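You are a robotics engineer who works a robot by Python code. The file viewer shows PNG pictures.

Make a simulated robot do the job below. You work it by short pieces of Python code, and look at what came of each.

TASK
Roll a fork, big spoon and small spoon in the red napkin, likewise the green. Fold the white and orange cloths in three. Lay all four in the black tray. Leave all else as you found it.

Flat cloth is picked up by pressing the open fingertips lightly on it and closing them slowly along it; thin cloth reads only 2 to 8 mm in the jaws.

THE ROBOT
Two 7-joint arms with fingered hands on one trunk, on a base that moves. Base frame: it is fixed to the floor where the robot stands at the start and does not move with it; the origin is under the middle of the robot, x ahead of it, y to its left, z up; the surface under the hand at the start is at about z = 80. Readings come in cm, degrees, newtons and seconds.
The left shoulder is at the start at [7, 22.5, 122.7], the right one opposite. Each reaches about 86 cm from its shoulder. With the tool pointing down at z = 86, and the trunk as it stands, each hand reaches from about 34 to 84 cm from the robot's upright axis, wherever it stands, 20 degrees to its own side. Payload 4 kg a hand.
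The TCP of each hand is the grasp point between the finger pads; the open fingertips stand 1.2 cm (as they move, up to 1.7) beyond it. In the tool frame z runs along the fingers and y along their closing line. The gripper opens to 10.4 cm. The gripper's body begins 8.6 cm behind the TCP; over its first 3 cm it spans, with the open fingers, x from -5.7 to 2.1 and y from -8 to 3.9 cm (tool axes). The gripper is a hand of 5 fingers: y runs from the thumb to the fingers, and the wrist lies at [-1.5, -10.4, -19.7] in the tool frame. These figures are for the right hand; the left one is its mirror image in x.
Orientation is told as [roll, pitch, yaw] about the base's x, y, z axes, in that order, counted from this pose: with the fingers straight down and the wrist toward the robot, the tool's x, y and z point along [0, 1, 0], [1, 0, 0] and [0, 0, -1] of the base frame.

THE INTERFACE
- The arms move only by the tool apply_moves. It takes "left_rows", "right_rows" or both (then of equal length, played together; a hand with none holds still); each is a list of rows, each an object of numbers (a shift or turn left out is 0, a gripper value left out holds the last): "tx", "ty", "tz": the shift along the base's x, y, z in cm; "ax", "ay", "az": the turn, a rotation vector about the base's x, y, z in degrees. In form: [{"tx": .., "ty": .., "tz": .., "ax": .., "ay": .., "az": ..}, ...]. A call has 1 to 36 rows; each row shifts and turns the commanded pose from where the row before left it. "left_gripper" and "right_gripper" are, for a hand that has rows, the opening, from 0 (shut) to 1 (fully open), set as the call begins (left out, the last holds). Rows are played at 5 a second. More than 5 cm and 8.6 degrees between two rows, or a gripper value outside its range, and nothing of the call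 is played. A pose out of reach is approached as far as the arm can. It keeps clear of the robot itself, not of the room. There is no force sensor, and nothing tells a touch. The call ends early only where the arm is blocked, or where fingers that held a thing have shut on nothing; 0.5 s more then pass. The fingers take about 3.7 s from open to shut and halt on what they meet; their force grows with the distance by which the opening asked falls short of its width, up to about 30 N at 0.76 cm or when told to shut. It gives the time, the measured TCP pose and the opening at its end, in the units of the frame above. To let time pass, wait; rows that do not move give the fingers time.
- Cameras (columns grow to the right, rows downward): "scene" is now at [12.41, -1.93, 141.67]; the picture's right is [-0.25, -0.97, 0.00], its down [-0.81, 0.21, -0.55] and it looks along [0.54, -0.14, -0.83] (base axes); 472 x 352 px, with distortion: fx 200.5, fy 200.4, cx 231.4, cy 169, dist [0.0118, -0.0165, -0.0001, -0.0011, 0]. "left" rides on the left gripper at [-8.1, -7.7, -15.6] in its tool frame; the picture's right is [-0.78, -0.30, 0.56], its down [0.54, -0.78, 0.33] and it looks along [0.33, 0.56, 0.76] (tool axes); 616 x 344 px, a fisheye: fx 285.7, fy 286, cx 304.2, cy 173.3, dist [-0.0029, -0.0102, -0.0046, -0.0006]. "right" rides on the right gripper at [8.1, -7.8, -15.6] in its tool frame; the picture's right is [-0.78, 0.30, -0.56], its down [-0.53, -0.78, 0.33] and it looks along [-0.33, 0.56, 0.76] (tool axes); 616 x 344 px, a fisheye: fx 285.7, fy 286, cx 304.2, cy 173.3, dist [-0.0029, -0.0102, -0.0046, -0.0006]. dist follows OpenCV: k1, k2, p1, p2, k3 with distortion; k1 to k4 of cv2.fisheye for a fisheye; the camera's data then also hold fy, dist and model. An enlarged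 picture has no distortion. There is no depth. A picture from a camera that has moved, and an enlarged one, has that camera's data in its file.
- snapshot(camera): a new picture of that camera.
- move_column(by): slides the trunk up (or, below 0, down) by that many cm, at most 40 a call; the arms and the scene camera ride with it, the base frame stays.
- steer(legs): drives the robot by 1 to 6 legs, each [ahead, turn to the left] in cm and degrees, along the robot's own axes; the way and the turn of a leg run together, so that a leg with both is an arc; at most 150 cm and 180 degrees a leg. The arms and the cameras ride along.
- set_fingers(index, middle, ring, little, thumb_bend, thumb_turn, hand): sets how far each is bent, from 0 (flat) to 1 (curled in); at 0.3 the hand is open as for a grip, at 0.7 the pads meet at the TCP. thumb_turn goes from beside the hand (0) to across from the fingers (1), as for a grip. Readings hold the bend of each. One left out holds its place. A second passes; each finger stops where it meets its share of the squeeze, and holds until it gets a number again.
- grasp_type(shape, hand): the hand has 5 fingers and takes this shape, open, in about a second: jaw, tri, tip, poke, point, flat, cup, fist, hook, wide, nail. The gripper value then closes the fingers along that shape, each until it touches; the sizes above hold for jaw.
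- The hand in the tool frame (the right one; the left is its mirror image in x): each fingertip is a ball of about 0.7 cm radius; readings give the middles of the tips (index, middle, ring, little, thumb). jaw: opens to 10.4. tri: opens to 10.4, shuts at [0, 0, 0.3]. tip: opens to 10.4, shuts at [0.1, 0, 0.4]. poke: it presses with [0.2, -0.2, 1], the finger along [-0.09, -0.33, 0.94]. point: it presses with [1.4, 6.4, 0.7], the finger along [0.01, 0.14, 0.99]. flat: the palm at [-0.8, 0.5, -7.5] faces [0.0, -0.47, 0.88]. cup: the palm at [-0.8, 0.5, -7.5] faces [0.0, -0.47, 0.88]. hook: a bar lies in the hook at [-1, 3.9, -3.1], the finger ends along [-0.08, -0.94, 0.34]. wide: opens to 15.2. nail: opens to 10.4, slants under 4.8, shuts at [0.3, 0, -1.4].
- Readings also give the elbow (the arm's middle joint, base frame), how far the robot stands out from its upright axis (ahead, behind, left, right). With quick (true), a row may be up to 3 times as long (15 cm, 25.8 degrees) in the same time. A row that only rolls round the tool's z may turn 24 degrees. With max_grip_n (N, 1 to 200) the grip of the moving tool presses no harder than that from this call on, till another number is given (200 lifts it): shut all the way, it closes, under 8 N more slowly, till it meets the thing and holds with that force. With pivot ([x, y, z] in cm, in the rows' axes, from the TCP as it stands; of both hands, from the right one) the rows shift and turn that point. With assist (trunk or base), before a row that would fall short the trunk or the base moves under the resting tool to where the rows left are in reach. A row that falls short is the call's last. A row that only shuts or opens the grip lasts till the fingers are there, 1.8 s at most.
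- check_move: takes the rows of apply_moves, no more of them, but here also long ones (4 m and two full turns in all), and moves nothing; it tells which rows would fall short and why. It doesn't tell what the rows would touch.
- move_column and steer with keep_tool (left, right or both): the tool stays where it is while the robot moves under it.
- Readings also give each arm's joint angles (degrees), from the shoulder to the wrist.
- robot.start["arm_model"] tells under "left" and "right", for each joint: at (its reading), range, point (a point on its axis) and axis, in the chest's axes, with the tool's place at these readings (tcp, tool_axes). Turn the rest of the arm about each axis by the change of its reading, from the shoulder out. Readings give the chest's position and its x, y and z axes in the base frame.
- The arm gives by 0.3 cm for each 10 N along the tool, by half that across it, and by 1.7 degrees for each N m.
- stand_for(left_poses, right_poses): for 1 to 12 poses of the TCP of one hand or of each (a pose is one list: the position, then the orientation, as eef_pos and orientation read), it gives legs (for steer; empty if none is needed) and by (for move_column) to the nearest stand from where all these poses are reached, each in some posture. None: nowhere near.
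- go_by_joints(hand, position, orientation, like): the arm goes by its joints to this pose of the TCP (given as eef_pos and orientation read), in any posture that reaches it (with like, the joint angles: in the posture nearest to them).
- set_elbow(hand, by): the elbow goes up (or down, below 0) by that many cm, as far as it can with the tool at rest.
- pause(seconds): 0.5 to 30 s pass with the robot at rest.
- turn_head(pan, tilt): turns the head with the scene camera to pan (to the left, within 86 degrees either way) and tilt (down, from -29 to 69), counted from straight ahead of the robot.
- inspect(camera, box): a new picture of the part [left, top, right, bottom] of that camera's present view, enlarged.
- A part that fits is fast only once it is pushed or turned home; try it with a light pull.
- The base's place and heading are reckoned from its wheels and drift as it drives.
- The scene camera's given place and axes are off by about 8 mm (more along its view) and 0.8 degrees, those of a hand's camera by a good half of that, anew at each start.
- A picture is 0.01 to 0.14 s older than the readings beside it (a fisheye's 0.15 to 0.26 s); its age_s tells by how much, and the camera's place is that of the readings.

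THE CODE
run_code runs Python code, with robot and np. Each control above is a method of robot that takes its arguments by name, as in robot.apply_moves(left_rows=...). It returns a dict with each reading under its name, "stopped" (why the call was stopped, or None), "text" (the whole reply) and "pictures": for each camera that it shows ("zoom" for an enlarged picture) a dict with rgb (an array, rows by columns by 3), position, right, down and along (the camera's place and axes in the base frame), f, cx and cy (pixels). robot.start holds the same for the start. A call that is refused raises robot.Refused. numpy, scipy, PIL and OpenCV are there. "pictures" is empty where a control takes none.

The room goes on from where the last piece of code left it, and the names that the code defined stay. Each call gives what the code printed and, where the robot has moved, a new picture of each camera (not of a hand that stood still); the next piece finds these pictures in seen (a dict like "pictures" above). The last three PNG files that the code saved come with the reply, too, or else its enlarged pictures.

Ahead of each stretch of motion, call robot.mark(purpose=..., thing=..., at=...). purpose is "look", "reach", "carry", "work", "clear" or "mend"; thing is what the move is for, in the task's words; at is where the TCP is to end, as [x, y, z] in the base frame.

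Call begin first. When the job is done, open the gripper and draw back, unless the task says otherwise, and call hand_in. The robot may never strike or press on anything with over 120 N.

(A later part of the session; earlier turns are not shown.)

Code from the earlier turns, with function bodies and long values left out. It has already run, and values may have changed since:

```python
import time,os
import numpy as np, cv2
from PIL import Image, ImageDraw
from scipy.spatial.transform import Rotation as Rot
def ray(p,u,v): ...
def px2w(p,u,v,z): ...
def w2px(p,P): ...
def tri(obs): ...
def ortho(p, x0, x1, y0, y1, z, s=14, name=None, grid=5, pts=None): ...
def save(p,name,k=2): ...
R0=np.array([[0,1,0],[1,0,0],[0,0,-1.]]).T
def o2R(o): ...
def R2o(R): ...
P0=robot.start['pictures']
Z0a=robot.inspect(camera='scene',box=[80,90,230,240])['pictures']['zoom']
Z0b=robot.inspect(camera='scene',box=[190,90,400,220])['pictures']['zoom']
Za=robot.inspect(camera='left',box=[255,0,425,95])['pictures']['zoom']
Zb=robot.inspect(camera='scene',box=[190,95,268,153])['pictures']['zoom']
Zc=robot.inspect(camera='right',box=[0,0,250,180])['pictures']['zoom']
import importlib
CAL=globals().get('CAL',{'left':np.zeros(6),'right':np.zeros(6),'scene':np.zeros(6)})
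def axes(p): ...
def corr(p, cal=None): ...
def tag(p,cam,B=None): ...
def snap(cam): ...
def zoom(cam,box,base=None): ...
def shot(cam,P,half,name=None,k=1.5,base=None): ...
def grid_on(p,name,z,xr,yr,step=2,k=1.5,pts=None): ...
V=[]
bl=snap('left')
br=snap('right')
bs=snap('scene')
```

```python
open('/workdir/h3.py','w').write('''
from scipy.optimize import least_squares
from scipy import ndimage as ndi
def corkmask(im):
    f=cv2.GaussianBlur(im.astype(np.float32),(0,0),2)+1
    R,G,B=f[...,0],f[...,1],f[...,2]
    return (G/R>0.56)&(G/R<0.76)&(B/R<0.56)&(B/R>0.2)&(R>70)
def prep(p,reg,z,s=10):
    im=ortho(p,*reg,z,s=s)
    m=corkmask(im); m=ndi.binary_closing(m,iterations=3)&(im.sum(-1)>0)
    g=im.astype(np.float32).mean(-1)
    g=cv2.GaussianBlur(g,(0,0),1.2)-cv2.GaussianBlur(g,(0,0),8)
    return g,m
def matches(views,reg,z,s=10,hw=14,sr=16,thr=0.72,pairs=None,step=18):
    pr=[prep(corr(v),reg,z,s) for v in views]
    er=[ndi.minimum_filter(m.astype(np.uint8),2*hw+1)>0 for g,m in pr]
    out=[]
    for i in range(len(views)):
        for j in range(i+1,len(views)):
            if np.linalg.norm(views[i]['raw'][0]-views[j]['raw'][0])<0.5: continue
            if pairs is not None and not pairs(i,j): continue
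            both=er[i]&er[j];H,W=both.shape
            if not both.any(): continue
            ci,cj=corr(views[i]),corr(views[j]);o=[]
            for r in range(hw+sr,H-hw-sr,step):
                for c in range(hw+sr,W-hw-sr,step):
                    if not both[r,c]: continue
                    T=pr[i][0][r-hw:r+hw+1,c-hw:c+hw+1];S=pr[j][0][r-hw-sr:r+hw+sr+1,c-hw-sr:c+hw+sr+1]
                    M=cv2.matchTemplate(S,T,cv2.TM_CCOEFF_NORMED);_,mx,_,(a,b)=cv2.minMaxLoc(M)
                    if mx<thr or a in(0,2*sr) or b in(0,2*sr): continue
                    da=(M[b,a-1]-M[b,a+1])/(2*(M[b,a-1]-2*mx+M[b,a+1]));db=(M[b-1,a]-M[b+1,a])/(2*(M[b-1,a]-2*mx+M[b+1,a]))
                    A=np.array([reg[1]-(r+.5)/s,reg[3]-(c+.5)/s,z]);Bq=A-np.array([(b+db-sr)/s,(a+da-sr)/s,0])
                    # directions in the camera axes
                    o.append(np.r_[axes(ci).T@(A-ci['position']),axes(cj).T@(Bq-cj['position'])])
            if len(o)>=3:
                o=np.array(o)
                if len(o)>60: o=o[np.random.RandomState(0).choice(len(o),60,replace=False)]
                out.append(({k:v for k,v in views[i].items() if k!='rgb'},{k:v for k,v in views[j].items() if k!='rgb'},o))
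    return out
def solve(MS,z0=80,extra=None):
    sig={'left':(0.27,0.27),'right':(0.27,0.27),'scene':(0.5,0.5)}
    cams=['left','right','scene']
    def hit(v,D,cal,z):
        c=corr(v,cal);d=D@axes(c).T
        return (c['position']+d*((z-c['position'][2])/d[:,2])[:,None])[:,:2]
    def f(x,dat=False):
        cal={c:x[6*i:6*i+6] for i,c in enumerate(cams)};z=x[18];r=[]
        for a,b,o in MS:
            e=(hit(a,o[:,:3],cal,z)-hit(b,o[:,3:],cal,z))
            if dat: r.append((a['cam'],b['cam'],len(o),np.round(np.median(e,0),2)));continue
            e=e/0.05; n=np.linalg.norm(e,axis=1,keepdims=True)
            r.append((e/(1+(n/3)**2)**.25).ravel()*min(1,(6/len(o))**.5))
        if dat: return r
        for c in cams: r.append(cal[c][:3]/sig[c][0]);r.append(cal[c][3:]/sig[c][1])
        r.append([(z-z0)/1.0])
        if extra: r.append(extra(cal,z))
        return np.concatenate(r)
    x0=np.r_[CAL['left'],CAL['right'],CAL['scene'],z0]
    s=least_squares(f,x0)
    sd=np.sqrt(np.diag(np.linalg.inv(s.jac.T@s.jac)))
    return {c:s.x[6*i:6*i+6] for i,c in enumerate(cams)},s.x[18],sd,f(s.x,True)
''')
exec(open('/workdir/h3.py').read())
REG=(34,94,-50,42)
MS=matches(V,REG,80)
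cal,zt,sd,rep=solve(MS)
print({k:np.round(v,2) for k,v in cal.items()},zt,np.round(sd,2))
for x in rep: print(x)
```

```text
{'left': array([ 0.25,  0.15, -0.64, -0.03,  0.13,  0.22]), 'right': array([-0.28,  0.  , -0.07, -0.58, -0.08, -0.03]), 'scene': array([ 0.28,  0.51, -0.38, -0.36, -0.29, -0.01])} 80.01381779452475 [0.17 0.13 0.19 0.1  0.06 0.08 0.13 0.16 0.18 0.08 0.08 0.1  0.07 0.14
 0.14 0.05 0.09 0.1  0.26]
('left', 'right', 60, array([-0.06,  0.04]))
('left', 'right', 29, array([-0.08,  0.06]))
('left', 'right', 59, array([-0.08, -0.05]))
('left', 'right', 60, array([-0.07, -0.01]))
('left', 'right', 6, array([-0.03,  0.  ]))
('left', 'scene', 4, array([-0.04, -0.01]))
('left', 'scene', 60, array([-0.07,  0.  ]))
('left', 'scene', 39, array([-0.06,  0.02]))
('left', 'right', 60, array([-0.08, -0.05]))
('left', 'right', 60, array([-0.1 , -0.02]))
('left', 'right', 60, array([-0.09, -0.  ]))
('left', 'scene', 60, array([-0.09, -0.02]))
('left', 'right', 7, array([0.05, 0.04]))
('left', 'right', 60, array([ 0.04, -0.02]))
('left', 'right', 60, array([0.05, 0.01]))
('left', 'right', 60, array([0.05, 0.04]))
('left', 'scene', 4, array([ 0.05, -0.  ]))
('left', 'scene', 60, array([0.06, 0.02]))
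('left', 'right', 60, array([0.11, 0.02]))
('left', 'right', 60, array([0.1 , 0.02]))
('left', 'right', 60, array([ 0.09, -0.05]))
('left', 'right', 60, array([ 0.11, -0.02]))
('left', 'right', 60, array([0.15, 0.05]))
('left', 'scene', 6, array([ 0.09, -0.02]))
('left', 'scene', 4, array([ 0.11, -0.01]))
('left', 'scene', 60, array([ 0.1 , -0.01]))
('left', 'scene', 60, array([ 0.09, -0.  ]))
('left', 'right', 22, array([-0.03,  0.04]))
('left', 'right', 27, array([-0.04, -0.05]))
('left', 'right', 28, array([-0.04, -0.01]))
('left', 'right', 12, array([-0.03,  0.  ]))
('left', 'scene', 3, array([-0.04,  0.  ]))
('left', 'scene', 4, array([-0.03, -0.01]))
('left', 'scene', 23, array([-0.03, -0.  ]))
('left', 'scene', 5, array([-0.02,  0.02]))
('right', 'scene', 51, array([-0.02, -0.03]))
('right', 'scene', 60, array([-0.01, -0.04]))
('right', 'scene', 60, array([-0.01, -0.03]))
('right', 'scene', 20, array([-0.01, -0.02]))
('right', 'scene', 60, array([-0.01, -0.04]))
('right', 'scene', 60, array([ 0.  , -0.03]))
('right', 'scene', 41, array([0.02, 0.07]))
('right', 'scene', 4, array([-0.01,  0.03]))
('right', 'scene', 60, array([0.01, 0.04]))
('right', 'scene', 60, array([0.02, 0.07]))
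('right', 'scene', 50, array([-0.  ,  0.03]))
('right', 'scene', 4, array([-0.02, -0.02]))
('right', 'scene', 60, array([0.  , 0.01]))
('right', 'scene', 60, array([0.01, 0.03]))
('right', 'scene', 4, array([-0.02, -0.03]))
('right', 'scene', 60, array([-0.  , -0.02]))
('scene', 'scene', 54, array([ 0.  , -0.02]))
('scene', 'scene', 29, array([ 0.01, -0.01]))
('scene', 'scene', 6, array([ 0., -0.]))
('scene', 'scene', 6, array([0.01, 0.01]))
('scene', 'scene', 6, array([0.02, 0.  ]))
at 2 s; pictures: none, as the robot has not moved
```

```python
for v in V[:12]: print(v['cam'],np.round(v['raw'][0],2),np.round(v['raw'][1].T.ravel(),4),v['f'],v['cx'],v['cy'])
CAL.update(cal)
# compare each zoom with the unzoomed picture of the same camera
def cmp(z,b):
    H,W=z['rgb'].shape[:2]
    u,v=np.meshgrid(np.arange(W),np.arange(H))
    D=np.stack([(u-z['cx'])/z['f'],(v-z['cy'])/z['f'],np.ones_like(u)],-1)@axes(z).T
    uv=w2px(b,z['position']+D*30).astype(np.float32)
    im=cv2.remap(b['rgb'],uv[...,0],uv[...,1],cv2.INTER_CUBIC).astype(np.float32).mean(-1)
    zz=cv2.GaussianBlur(z['rgb'].astype(np.float32).mean(-1),(0,0),1.5)
    o=[]
    for r in (100,308,516):
        for c in (100,308,516):
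            T=im[r-60:r+60,c-60:c+60];S=zz[r-70:r+70,c-70:c+70]
            M=cv2.matchTemplate(S,T,cv2.TM_CCOEFF_NORMED);_,mx,_,(a,bb)=cv2.minMaxLoc(M)
            o.append((a-10,bb-10) if mx>.8 else None)
    return o
for i in (0,1,3,5): print(cmp(corr(V[i]),corr(bl)))
for i in (6,7,9): print(cmp(corr(V[i]),corr(br)))
```

```text
left [ 34.59  13.52 110.08] [-0.2967 -0.7757 -0.557  -0.7767  0.5354 -0.3319  0.5557  0.3341 -0.7613] 778.7 -84.1 752.1
left [ 34.59  13.52 110.08] [-0.2967 -0.7757 -0.557  -0.7767  0.5354 -0.3319  0.5557  0.3341 -0.7613] 1016.9 432.9 546.0
left [ 34.59  13.52 110.08] [-0.2967 -0.7757 -0.557  -0.7767  0.5354 -0.3319  0.5557  0.3341 -0.7613] 224.0 135.6 135.6
left [ 34.59  13.52 110.08] [-0.2967 -0.7757 -0.557  -0.7767  0.5354 -0.3319  0.5557  0.3341 -0.7613] 722.0 325.5 56.0
left [ 34.59  13.52 110.08] [-0.2967 -0.7757 -0.557  -0.7767  0.5354 -0.3319  0.5557  0.3341 -0.7613] 143.6 307.8 307.8
left [ 34.59  13.52 110.08] [-0.2967 -0.7757 -0.557  -0.7767  0.5354 -0.3319  0.5557  0.3341 -0.7613] 604.2 9.8 462.2
right [ 38.98  -9.33 114.69] [ 0.2961 -0.7758  0.5572 -0.7774 -0.5347 -0.3313  0.5549 -0.3351 -0.7614] 717.7 616.2 633.2
right [ 38.98  -9.33 114.69] [ 0.2961 -0.7758  0.5572 -0.7774 -0.5347 -0.3313  0.5549 -0.3351 -0.7614] 962.4 296.3 584.4
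right [ 38.98  -9.33 114.69] [ 0.2961 -0.7758  0.5572 -0.7774 -0.5347 -0.3313  0.5549 -0.3351 -0.7614] 143.6 307.8 307.8
right [ 38.98  -9.33 114.69] [ 0.2961 -0.7758  0.5572 -0.7774 -0.5347 -0.3313  0.5549 -0.3351 -0.7614] 560.2 509.9 60.6
right [ 38.98  -9.33 114.69] [ 0.2961 -0.7758  0.5572 -0.7774 -0.5347 -0.3313  0.5549 -0.3351 -0.7614] 276.8 593.5 593.5
right [ 38.98  -9.33 114.69] [ 0.2961 -0.7758  0.5572 -0.7774 -0.5347 -0.3313  0.5549 -0.3351 -0.7614] 361.6 775.2 775.2
[(-10, -10), None, None, (1, 2), (2, 1), (1, 2), (1, 1), (2, 2), (2, 2)]
[(10, -8), (2, 1), (2, 2), (2, 3), (2, 2), (2, 2), (2, 2), (2, 2), (1, -1)]
[(1, 1), (1, 1), (2, 3), (1, 1), (1, 2), (1, 2), None, None, None]
[(1, 1), (1, 1), (0, 2), (1, 1), (1, 1), (1, 1), (1, 2), (1, 1), (1, 1)]
[None, None, None, (1, 1), (1, 1), (1, 1), (1, 1), (1, 1), (1, 1)]
[(2, 2), (2, 2), None, (2, 2), (2, 2), (2, 1), (2, 2), (2, 1), (1, 2)]
[(2, 1), (1, 1), (1, 1), (1, 1), (0, 2), (1, 1), None, None, (-10, -10)]
at 2 s; pictures: none, as the robot has not moved
```

```python
src=open('/workdir/h2.py').read()
src=src.replace("p=dict(p);p['cam']=cam;","p=dict(p);p['cx']-=.5;p['cy']-=.5;p['cam']=cam;")
open('/workdir/h2.py','w').write(src);exec(src)
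for v in V: v['cx']-=.5;v['cy']-=.5
MS=matches(V,REG,80)
cal,zt,sd,rep=solve(MS)
print({k:np.round(v,2) for k,v in cal.items()},zt,np.round(sd,2))
cams=['left','right','scene']
def f(x,dat=False):
    cal={c:x[6*i:6*i+6] for i,c in enumerate(cams)};z=x[18];r=[]
    sc={c:x[19+2*i:21+2*i] for i,c in enumerate(cams)}
    def hit(v,D):
        c=corr(v,cal);D=D*np.r_[1+sc[v['cam']]/100,1];d=D@axes(c).T
        return (c['position']+d*((z-c['position'][2])/d[:,2])[:,None])[:,:2]
    for a,b,o in MS:
        e=hit(a,o[:,:3])-hit(b,o[:,3:])
        if dat: r.append(np.median(e,0));continue
        e=e/0.05; n=np.linalg.norm(e,axis=1,keepdims=True)
        r.append((e/(1+(n/3)**2)**.25).ravel()*min(1,(6/len(o))**.5))
    if dat: return np.array(r)
    for c in cams: r.append(cal[c]/(0.5 if c=='scene' else .27));r.append(sc[c]/1.0)
    r.append([z-80])
    return np.concatenate(r)
s=least_squares(f,np.r_[cal['left'],cal['right'],cal['scene'],80,np.zeros(6)])
print(np.round(s.x,2),s.cost);print(np.round(f(s.x,True).T,2))
```

```text
{'left': array([ 0.18,  0.19, -0.46,  0.09, -0.03,  0.1 ]), 'right': array([-0.29, -0.21,  0.05, -0.52, -0.11, -0.08]), 'scene': array([ 0.25,  0.41, -0.45, -0.28, -0.38, -0.08])} 79.80978378097731 [0.17 0.12 0.19 0.08 0.05 0.07 0.12 0.16 0.18 0.07 0.07 0.08 0.07 0.14
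 0.14 0.04 0.08 0.09 0.26]
[ 1.700e-01  1.900e-01 -4.800e-01  1.200e-01 -1.000e-02  9.000e-02
 -2.800e-01 -2.000e-01  8.000e-02 -4.900e-01 -1.200e-01 -3.000e-02
  2.200e-01  3.600e-01 -4.000e-01 -3.200e-01 -3.600e-01 -8.000e-02
  7.986e+01  2.000e-02 -4.000e-02  1.700e-01 -2.000e-02  6.000e-02
  1.000e-01] 145.82675608327216
[[ 0.04  0.04  0.04  0.03  0.01  0.04  0.03  0.05  0.06  0.05  0.06  0.05
  -0.01 -0.03 -0.03 -0.03 -0.02  0.   -0.03  0.01 -0.06 -0.05 -0.08 -0.07
  -0.09 -0.06 -0.03 -0.08 -0.05  0.02  0.02  0.01  0.    0.02  0.01  0.02
   0.   -0.01  0.    0.01 -0.01  0.01 -0.    0.01 -0.01  0.    0.   -0.
   0.01 -0.01 -0.01  0.   -0.    0.   -0.02]
 [-0.02 -0.03  0.05 -0.01 -0.02 -0.01 -0.02 -0.    0.03  0.01  0.01  0.02
  -0.01  0.01 -0.02 -0.01  0.01  0.01 -0.01  0.01 -0.01 -0.02  0.04 -0.01
  -0.04 -0.   -0.   -0.01  0.01 -0.01  0.04 -0.   -0.    0.01 -0.    0.01
   0.01  0.01  0.02  0.02  0.01  0.02 -0.05 -0.01 -0.05 -0.06  0.    0.
   0.    0.01 -0.01  0.   -0.01  0.01 -0.01]]
at 2 s; pictures: none, as the robot has not moved
```

```python
Vn=[v for v in V if v['f']>350]
for P in [(40,8,80),(40,20,80),(46,-3,80),(58,-3,80),(70,15,80)]:
    Vn.append(shot('left',P,6.5,base=bl))
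for P in [(40,-12,80),(41,0,80),(50,-3,80),(68,10,80),(55,-38,80)]:
    Vn.append(shot('right',P,8,base=br))
Vn=[v for v in Vn if v['f']>350]
MS0=matches(Vn,REG,79.9)
cal,zt,sd,rep=solve(MS0);CAL.update(cal)
print({k:np.round(v,2) for k,v in cal.items()},zt,np.round(sd,2), np.abs([x[3] for x in rep]).max(0))
bl=snap('left');br=snap('right')
L1=shot('left',(54,18,80.5),13,base=bl);L2=shot('left',(54,6,80.5),11,base=bl)
R1=shot('right',(54,19,80.5),13,base=br);R2=shot('right',(54,6,80.5),12,base=br)
def pair(a,b,reg,z,name,s=30):
    ortho(a,*reg,z,s=s,name='t1.png',grid=2);ortho(b,*reg,z,s=s,name='t2.png',grid=2)
    A=Image.open('t1.png');B=Image.open('t2.png');I=Image.new('RGB',(A.width*2,A.height));I.paste(A,(0,0));I.paste(B,(A.width,0));I.save(name);os.remove('t1.png');os.remove('t2.png')
pair(L1,R1,(41,67,12,30),80.5,'a.png',s=36);pair(L2,R2,(41,67,-4,14),80.5,'b.png',s=36)
print(L1['position'],R1['position'])
```

```text
{'left': array([ 0.03,  0.2 , -0.29,  0.01,  0.04,  0.1 ]), 'right': array([-0.29, -0.31,  0.17, -0.51, -0.15, -0.13]), 'scene': array([ 0.21,  0.37, -0.47, -0.3 , -0.42, -0.13])} 79.55669579433992 [0.17 0.12 0.19 0.08 0.05 0.07 0.12 0.16 0.18 0.07 0.07 0.09 0.07 0.14
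 0.14 0.04 0.08 0.09 0.26] [0.05 0.02]
[ 34.26050197  13.50793908 110.21652856] [ 39.22933567  -8.99482028 114.50081181]
at 2 s; pictures: a.png, b.png
```

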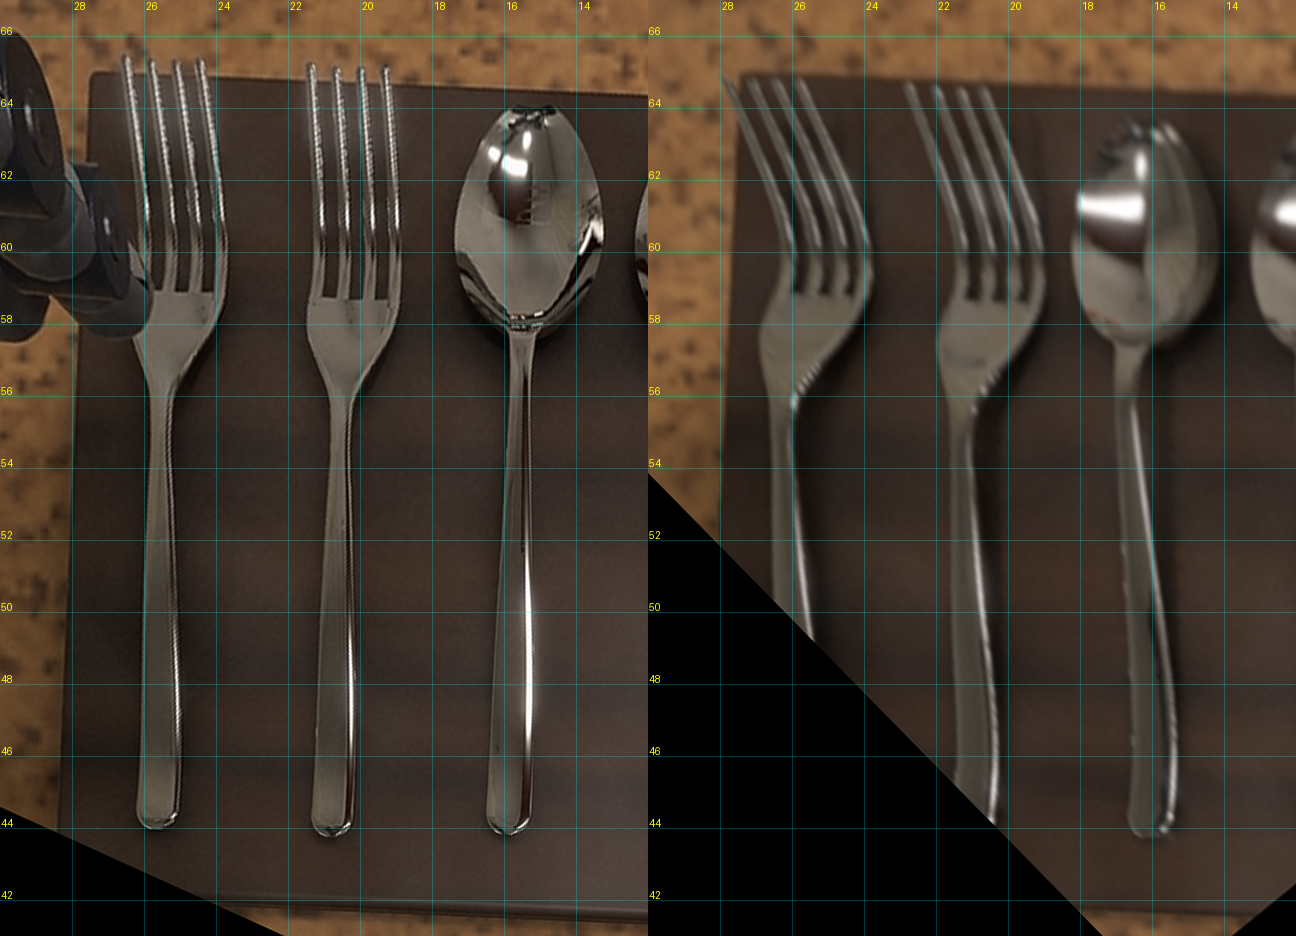

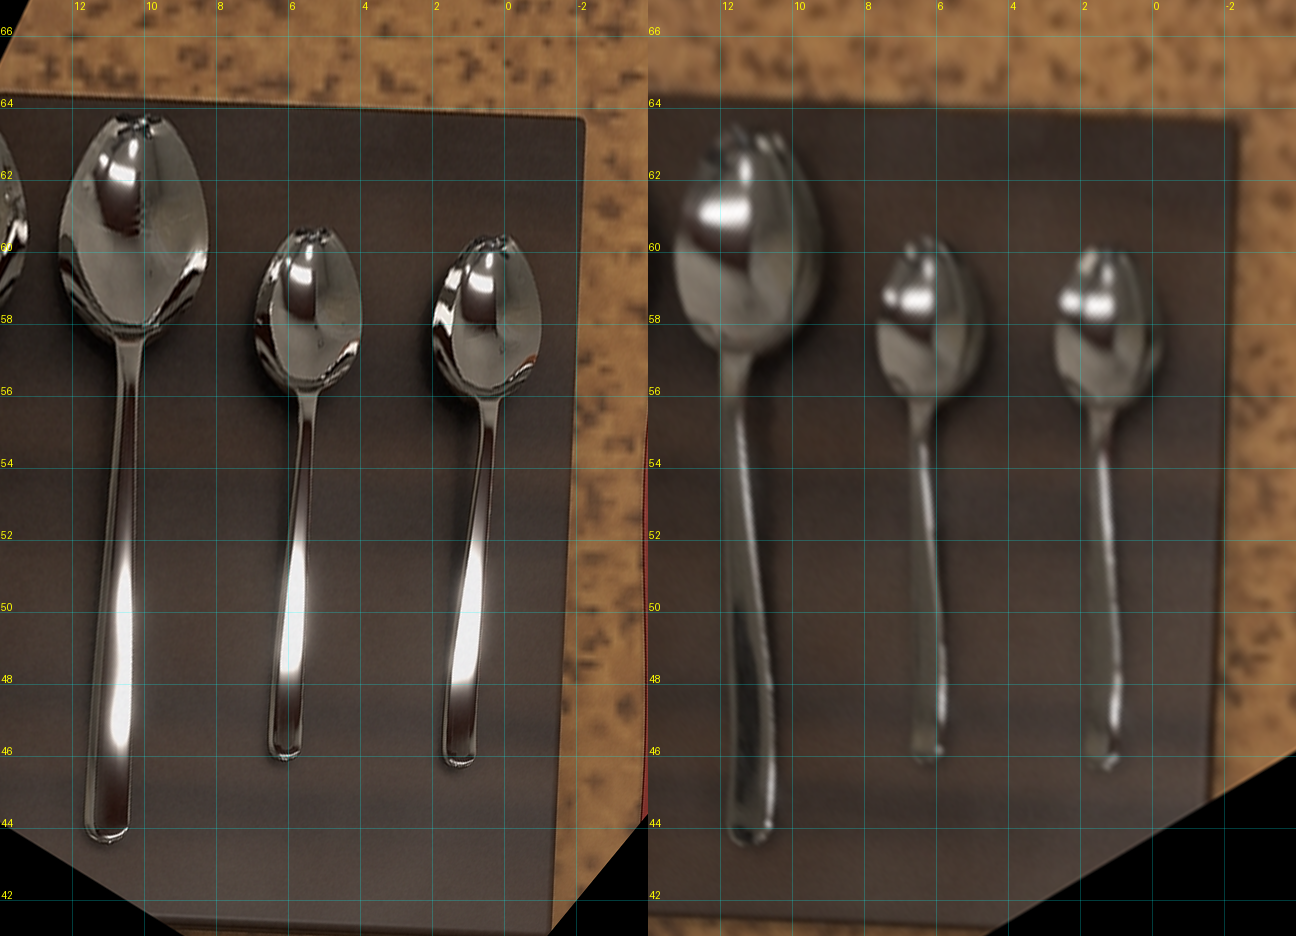

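```python
S0=tag(P0['scene'],'scene')
for uv in [(161,263),(349,244),(330,222),(101,237)]: print('foot',np.round(px2w(S0,*uv,0),1))
ZT=79.6
ortho(corr(V[18]),30,80,-80,0,ZT,s=15,name='a.png')
ortho(snap('right'),30,80,-50,5,ZT,s=18,name='b.png')
def rows_between(p0,R0_,p1,R1_,n):
    rv=Rot.from_matrix(R1_@R0_.T).as_rotvec(degrees=True)/n; d=(np.array(p1)-p0)/n
    return [dict(tx=d[0],ty=d[1],tz=d[2],ax=rv[0],ay=rv[1],az=rv[2]) for _ in range(n)]
poses_r=[[71,-32,81,0,0,0],[61,-20,82,0,45,0],[46,-20,82,0,-50,0],[54,20.5,82,0,0,90],[60,-57,82,0,0,0]]
poses_l=[[72,-9,81,0,0,0],[54,-9,83,0,-40,0],[54,5.6,82,0,0,-90],[54,25.5,82,0,0,-90],[62,-20,82,0,0,0]]
print(robot.stand_for(left_poses=poses_l,right_poses=poses_r)['text'])
```

```text
foot [42.8 37.4  0. ]
foot [ 23.1 -86.7   0. ]
foot [ 40.  -81.9   0. ]
foot [69.8 76.6  0. ]
legs: [[22.5, 0.0]]
by: 0.0
at 2 s; pictures: scene, a.png, b.png
```

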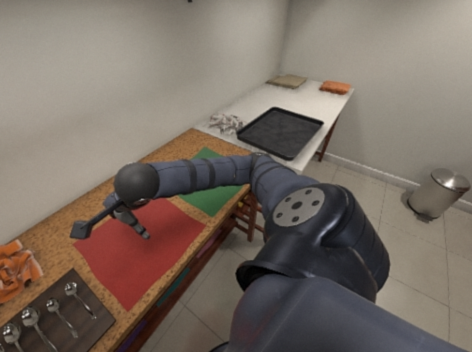

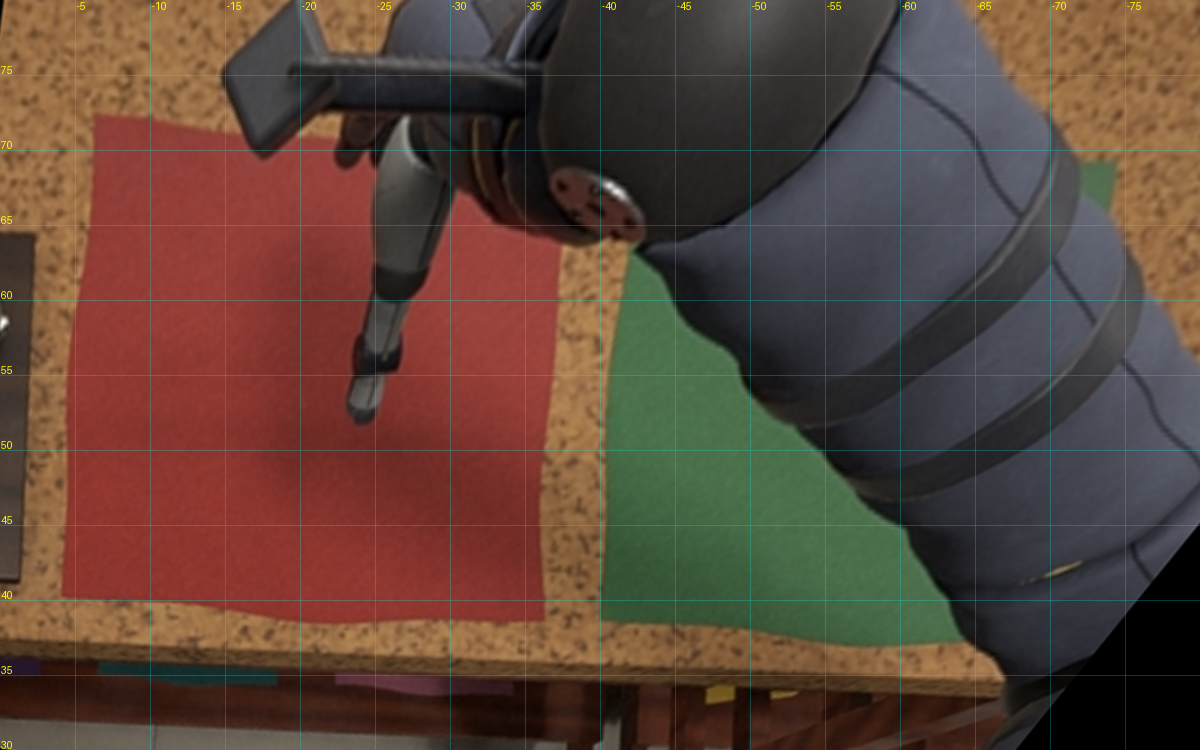

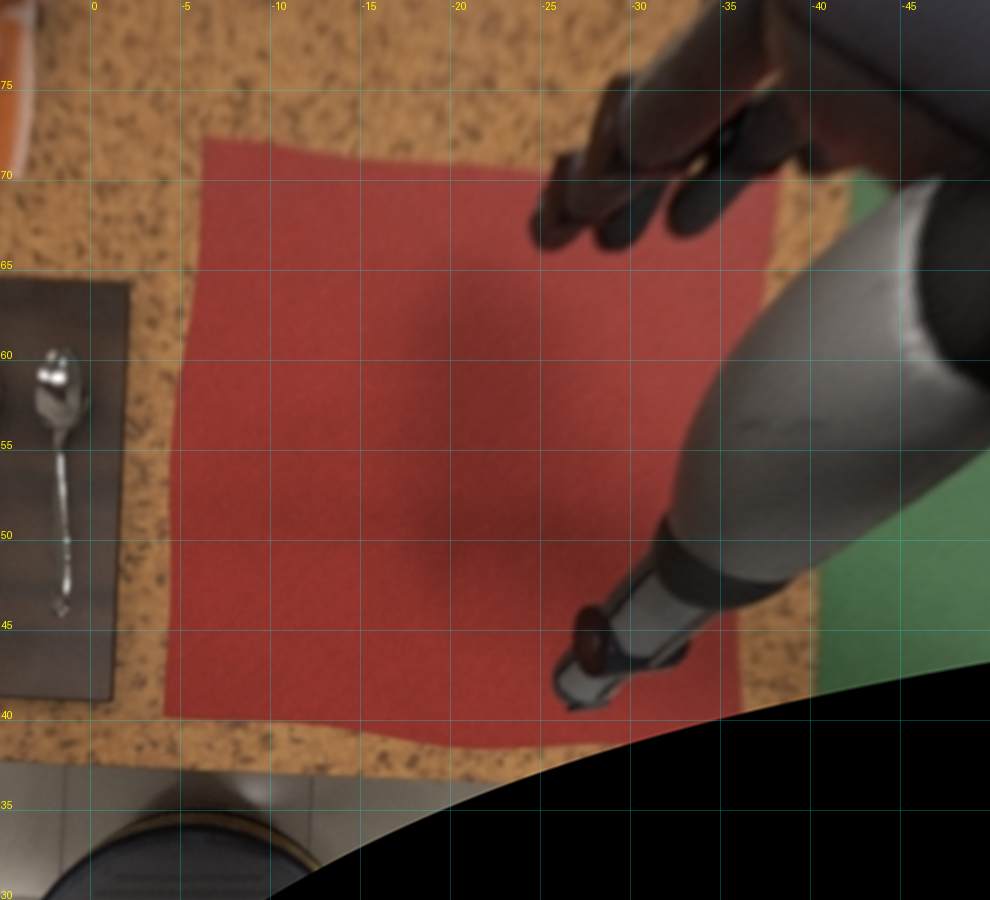

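```python
open('/workdir/h4.py','w').write('''
from scipy.interpolate import PchipInterpolator
from scipy.spatial.transform import Slerp
ST=globals().get('ST',dict(robot.start))
def upd(r):
    for k,v in r.items():
        if k not in('pictures','text'): ST[k]=v
    return r
def pose(h): return np.array(ST[h+'_eef_pos'],float),o2R(ST[h+'_orientation'])
def tips(h):
    p,R=pose(h);return p+np.array(ST[h+'_fingertips'])@R.T
CMD=globals().get('CMD',{})
def sync(*hs):
    for h in hs or ('left','right'): CMD[h]=pose(h)
def ori(yaw=0,pitch=0,roll=0):
    # roll about the hand's own forward axis, pitch about its own side axis, then yaw
    return (Rot.from_euler('z',yaw,degrees=True)*Rot.from_euler('y',pitch,degrees=True)*Rot.from_euler('x',roll,degrees=True)).as_matrix()@R0
def show(r=None):
    if r is not None and r.get('stopped'): print('STOPPED:',r['stopped'])
    for h in('left','right'):
        e=np.round(np.array(ST[h+'_eef_pos'])-CMD[h][0],2) if h in CMD else None
        print(h,ST[h+'_eef_pos'],ST[h+'_orientation'],'w',ST[h+'_gripper_width'],'err',e,'elbow',ST[h+'_elbow'],'q',ST[h+'_joint angles'])
    print('t',ST['t'],'base',ST['robot x, y, heading'],'chest z',ST['chest position'][2])
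def plan(wps,v=4.0,w=7.5,n=None,ease=True):
    # wps: {hand:[(pos,R[,speed]),...]} equal counts; smooth path through them, returns {hand:[(p,R)...]}
    hs=list(wps);K=len(wps[hs[0]])
    full={h:[CMD[h]]+[(np.array(x[0],float),x[1]) for x in wps[h]] for h in hs}
    T=[0]
    for k in range(K):
        d=0.05
        for h in hs:
            a,b=full[h][k],full[h][k+1];vv=wps[h][k][2] if len(wps[h][k])>2 else v
            d=max(d,np.linalg.norm(b[0]-a[0])/vv,np.degrees(Rot.from_matrix(b[1]@a[1].T).magnitude())/w)
        T.append(T[-1]+d)
    T=np.array(T);N=n or max(1,int(np.ceil(T[-1]+(1.0 if ease and T[-1]>3 else 0))))
    while True:
        wt=np.ones(N)
        if ease and N>=5: wt[0]=wt[-1]=0.5
        ts=np.r_[0,np.cumsum(wt)]/wt.sum()*T[-1];ts[-1]=T[-1];out={};ok=True
        for h in hs:
            P=PchipInterpolator(T,np.array([x[0] for x in full[h]]))(ts) if K>1 else np.array([full[h][0][0]+(full[h][1][0]-full[h][0][0])*t/T[-1] for t in ts])
            Rs=Slerp(T,Rot.from_matrix([x[1] for x in full[h]]))(ts)
            if np.linalg.norm(np.diff(P,axis=0),axis=1).max()>4.9 or np.degrees((Rs[1:]*Rs[:-1].inv()).magnitude()).max()>8.5: ok=False
            out[h]=list(zip(P,Rs.as_matrix()))
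        if ok: return out
        N+=1
def torows(seq):
    o=[]
    for a,b in zip(seq[:-1],seq[1:]):
        d=b[0]-a[0];rv=Rot.from_matrix(b[1]@a[1].T).as_rotvec(degrees=True)
        o.append(dict(tx=float(d[0]),ty=float(d[1]),tz=float(d[2]),ax=float(rv[0]),ay=float(rv[1]),az=float(rv[2])))
    return o
def play(seqs,lg=None,rg=None,check=False,**kw):
    rows={h:torows(s) for h,s in seqs.items()};N=len(next(iter(rows.values())));r=None
    if check:
        t=robot.check_move(**{h+'_rows':x[:36] for h,x in rows.items()})['text'];print(N,'rows:',t);return
    for i in range(0,N,36):
        a={h+'_rows':x[i:i+36] for h,x in rows.items()}
        if lg is not None and 'left' in rows and i==0: a['left_gripper']=float(lg)
        if rg is not None and 'right' in rows and i==0: a['right_gripper']=float(rg)
        r=upd(robot.apply_moves(**a,**kw))
        for h in seqs: CMD[h]=seqs[h][min(i+36,N)]
        if r.get('stopped'):
            print('STOPPED:',r['stopped']);sync(*seqs);raise RuntimeError('stopped: '+str(r['stopped']))
    return r
def go(L=None,R=None,lg=None,rg=None,v=4.0,w=7.5,n=None,ease=True,check=False,**kw):
    wps={}
    if L is not None: wps['left']=L
    if R is not None: wps['right']=R
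    return play(plan(wps,v,w,n,ease),lg,rg,check,**kw)
def grip(lg=None,rg=None,n=1,**kw):
    s={}
    if lg is not None: s['left']=[CMD['left']]*(n+1)
    if rg is not None: s['right']=[CMD['right']]*(n+1)
    return play(s,lg,rg,**kw)
def tipview(cam,hand,name,half=8,k=1.6,P=None):
    T=tips(hand);z=shot(cam,pose(hand)[0] if P is None else P,half)
    im=Image.fromarray(z['rgb']);im=im.resize((int(im.width*k),int(im.height*k)),Image.LANCZOS);d=ImageDraw.Draw(im,'RGBA')
    for t in T:
        a=t-z['position'];a/=np.linalg.norm(a);e1=np.cross(a,[0.3,0.2,1]);e1/=np.linalg.norm(e1);e2=np.cross(a,e1)
        C=np.array([t+0.7*(np.cos(f)*e1+np.sin(f)*e2) for f in np.linspace(0,6.283,30)])
        d.line([tuple(x) for x in (w2px(z,C)+.5)*k-.5],fill=(0,255,255,200))
    im.save(name);return z
''')
exec(open('/workdir/h4.py').read());sync()
tipview('left','left','a.png',9);tipview('right','right','b.png',9);
```

```text
at 2 s; pictures: a.png, b.png
```

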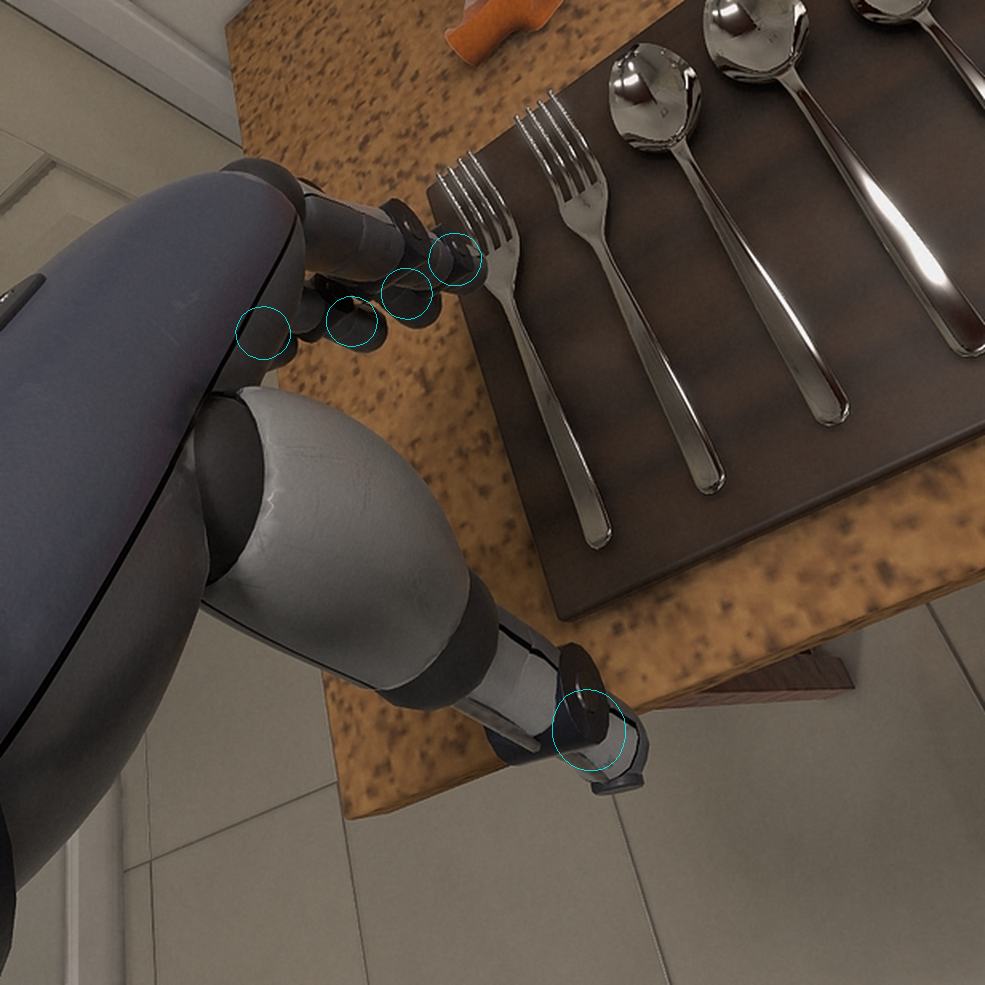

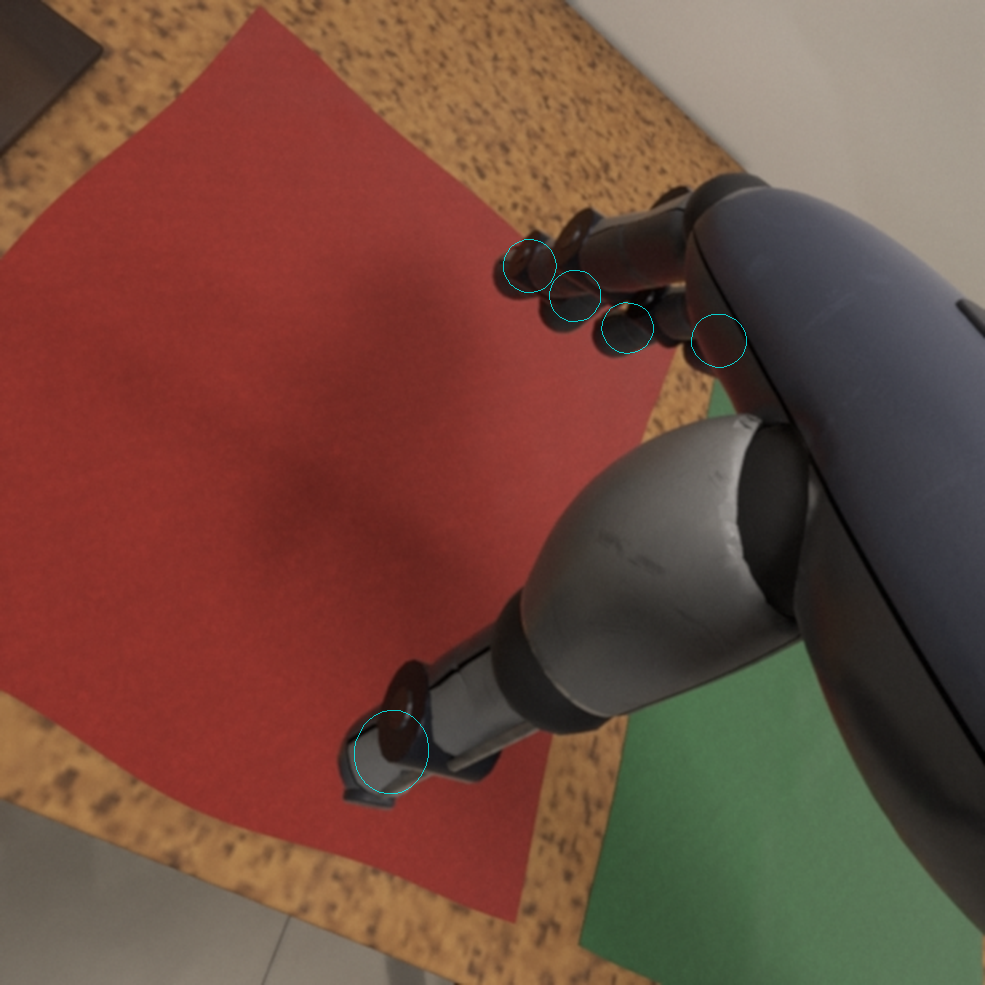

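```python
robot.mark(purpose='reach',thing='big spoon',at=[53.4,15.6,87])
upd(robot.turn_head(pan=-12,tilt=58))
upd(robot.steer(legs=[[7,0]]))
upd(robot.grasp_type(shape='tri',hand='left'))
sync();show();print(ST['left_fingertips'],ST['left_bend'])
Lw=[([53.4,15.6,87.5],ori(-92))];Rw=[([57,-46,95],ori(0))]
go(L=Lw,R=Rw,check=True)
```

```text
left [49.36, 21.83, 94.48] [0.0, 0.0, 0.2] w 10.22 err [0. 0. 0.] elbow [19.6, 32.2, 91.5] q [6.7, 17.3, -6.6, 138.9, 11.8, -105.8, 17.9]
right [53.86, -17.27, 99.08] [-0.1, 0.1, 0.2] w 10.37 err [0. 0. 0.] elbow [32.3, -45.3, 107.1] q [46.1, 46.6, -48.3, 132.0, 36.9, -97.8, 61.0]
t 5.6 base [6.99, -0.17, 0.1] chest z 122.66
[[-0.85, 5.91, 0.35], [0.97, 5.92, 0.39], [2.49, -0.65, -5.21], [3.72, -0.94, -5.51], [0.06, -5.85, 0.2]] [0.31, 0.3, 0.93, 0.92, 0.3, 0.97]
14 rows: every row is in reach
left fingertips at the last pose, as now bent (base frame): [[52.4, 9.8, 87.2], [54.1, 9.7, 87.1], [55.9, 16.2, 92.7], [57.1, 16.4, 93.1], [53.6, 21.5, 87.3]]
right fingertips at the last pose, as now bent (base frame): [[62.8, -45.4, 94.8], [62.9, -47.1, 94.7], [62.9, -48.8, 95.1], [62.7, -50.3, 97.0], [51.1, -46.0, 94.8]]
at 6 s; pictures: scene, right, left
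```

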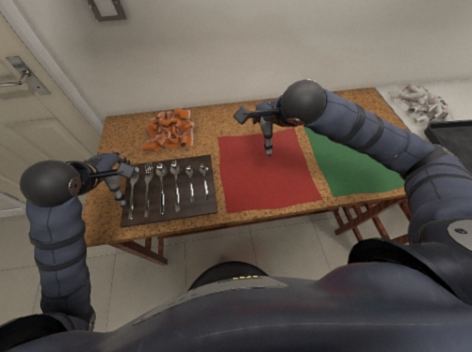

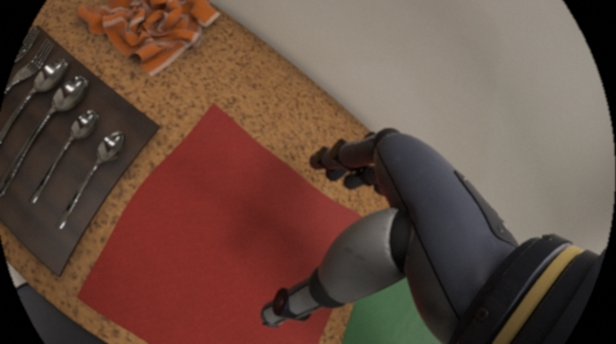

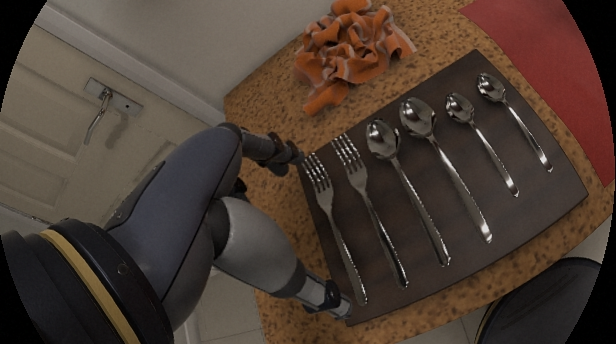

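```python
def calset(cam,pts,half):
    b=snap(cam);o=[]
    for P in pts:
        P=np.array([P[0],P[1],ZT]);u,v=w2px(b,P);H,W=b['rgb'].shape[:2]
        if not(25<u<W-25 and 20<v<H-20): continue
        z=shot(cam,P,half,base=b)
        if z['f']>450: o.append(z)
    return o
PTS=[(69,-1),(70,28),(78,-15),(55,34),(42,33),(40,10),(45,-2.5),(80,32),(82,-30),(55,-38)]
VA=calset('left',PTS,8)+calset('right',PTS,9)+calset('scene',PTS,16)
go(L=Lw,R=Rw,lg=0.3);show();print(ST['left_fingertips'])
VB=calset('left',PTS,7)+calset('right',PTS+[(76,-45),(78,-60)],9)
MS1=matches(VA+VB,(34,94,-66,42),ZT)
cal,zt,sd,rep=solve(MS0+MS1);CAL.update(cal)
print({k:np.round(v,2) for k,v in cal.items()},zt,np.round(sd,2), np.abs([x[3] for x in rep]).max(0),len(rep))
z=tipview('left','left','a.png',9,P=[53.5,15.6,83])
ortho(z,42,66,6,26,81.9,s=40,name='b.png',grid=2,pts=tips('left'));
```

```text
left [53.38, 15.6, 87.47] [-0.1, -0.1, -91.9] w 3.06 err [-0.02  0.   -0.03] elbow [28.2, 36.7, 96.4] q [24.8, 26.4, -19.6, 100.0, 68.9, -96.4, -58.9]
right [56.92, -46.06, 95.07] [0.0, 0.1, 0.2] w 10.37 err [-0.08 -0.06  0.07] elbow [17.0, -55.3, 120.7] q [25.0, 86.9, -36.8, 106.0, 68.7, -45.1, 25.6]
t 8.9 base [6.99, -0.17, 0.1] chest z 122.69
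[[-0.93, 2.33, 0.42], [0.82, 2.18, 0.35], [2.49, -0.68, -5.5], [3.64, -0.84, -6.19], [0.07, -2.32, 0.3]]
{'left': array([-0.15,  0.05, -0.41,  0.03,  0.03,  0.17]), 'right': array([-0.14, -0.46,  0.08, -0.53, -0.16, -0.06]), 'scene': array([ 0.2 ,  0.29, -0.63, -0.23, -0.42, -0.05])} 79.75278497232091 [0.06 0.03 0.06 0.02 0.01 0.01 0.04 0.05 0.09 0.03 0.03 0.02 0.04 0.05
 0.07 0.02 0.02 0.02 0.1 ] [0.1  0.04] 69
at 9 s; pictures: scene, right, left, a.png, b.png
```

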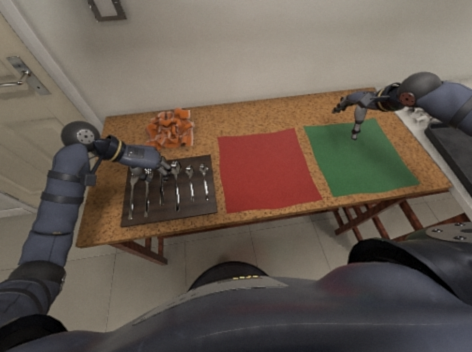

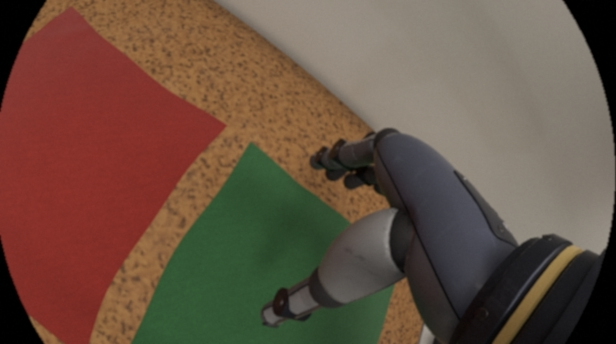

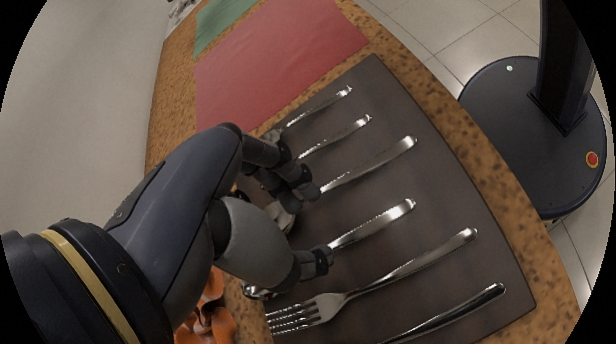

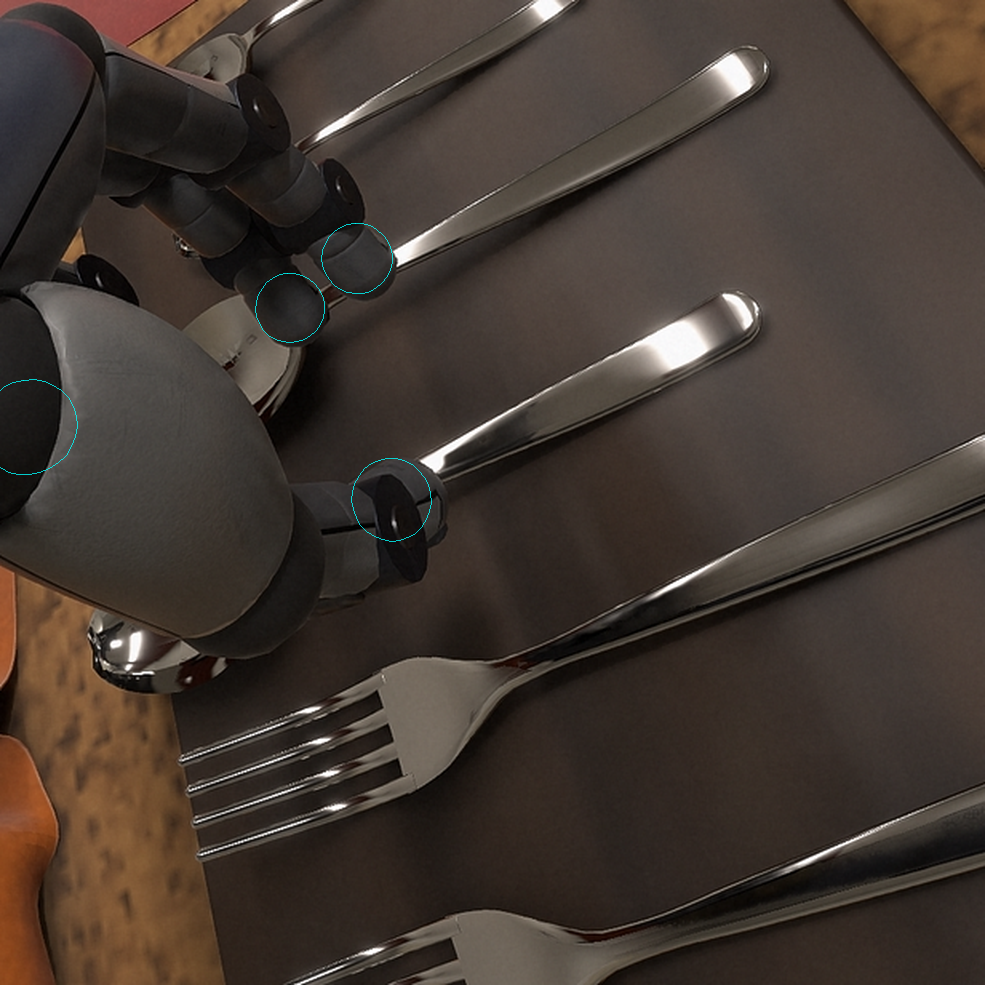

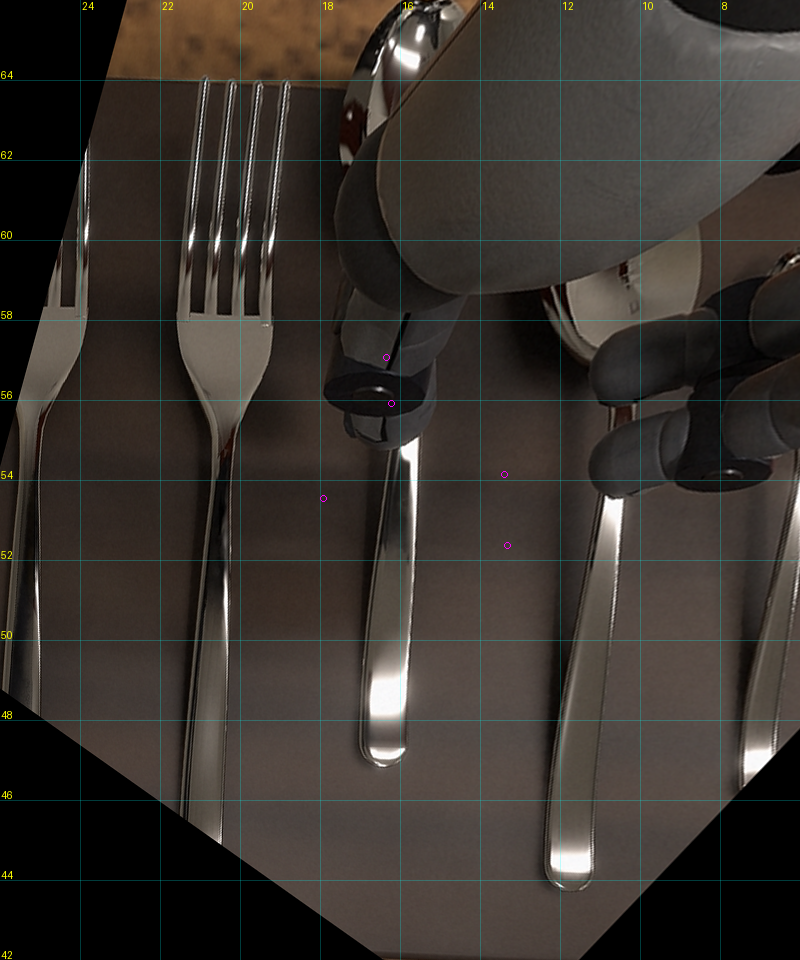

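```python
ZT=79.75
z1=shot('scene',[54,14,81],20,'a.png',2.2)
ortho(z1,40,70,-4,30,81,s=28,name='b.png',grid=2)
z2=shot('right',[54,14,81],14,'c.png',1.6)
```

```text
Traceback (most recent call last):
  File "code15", line 4, in <module>
    z2=shot('right',[54,14,81],14,'c.png',1.6)
Refused: -9933 is not a number from 0 to 616
at 9 s; pictures: a.png, b.png
```

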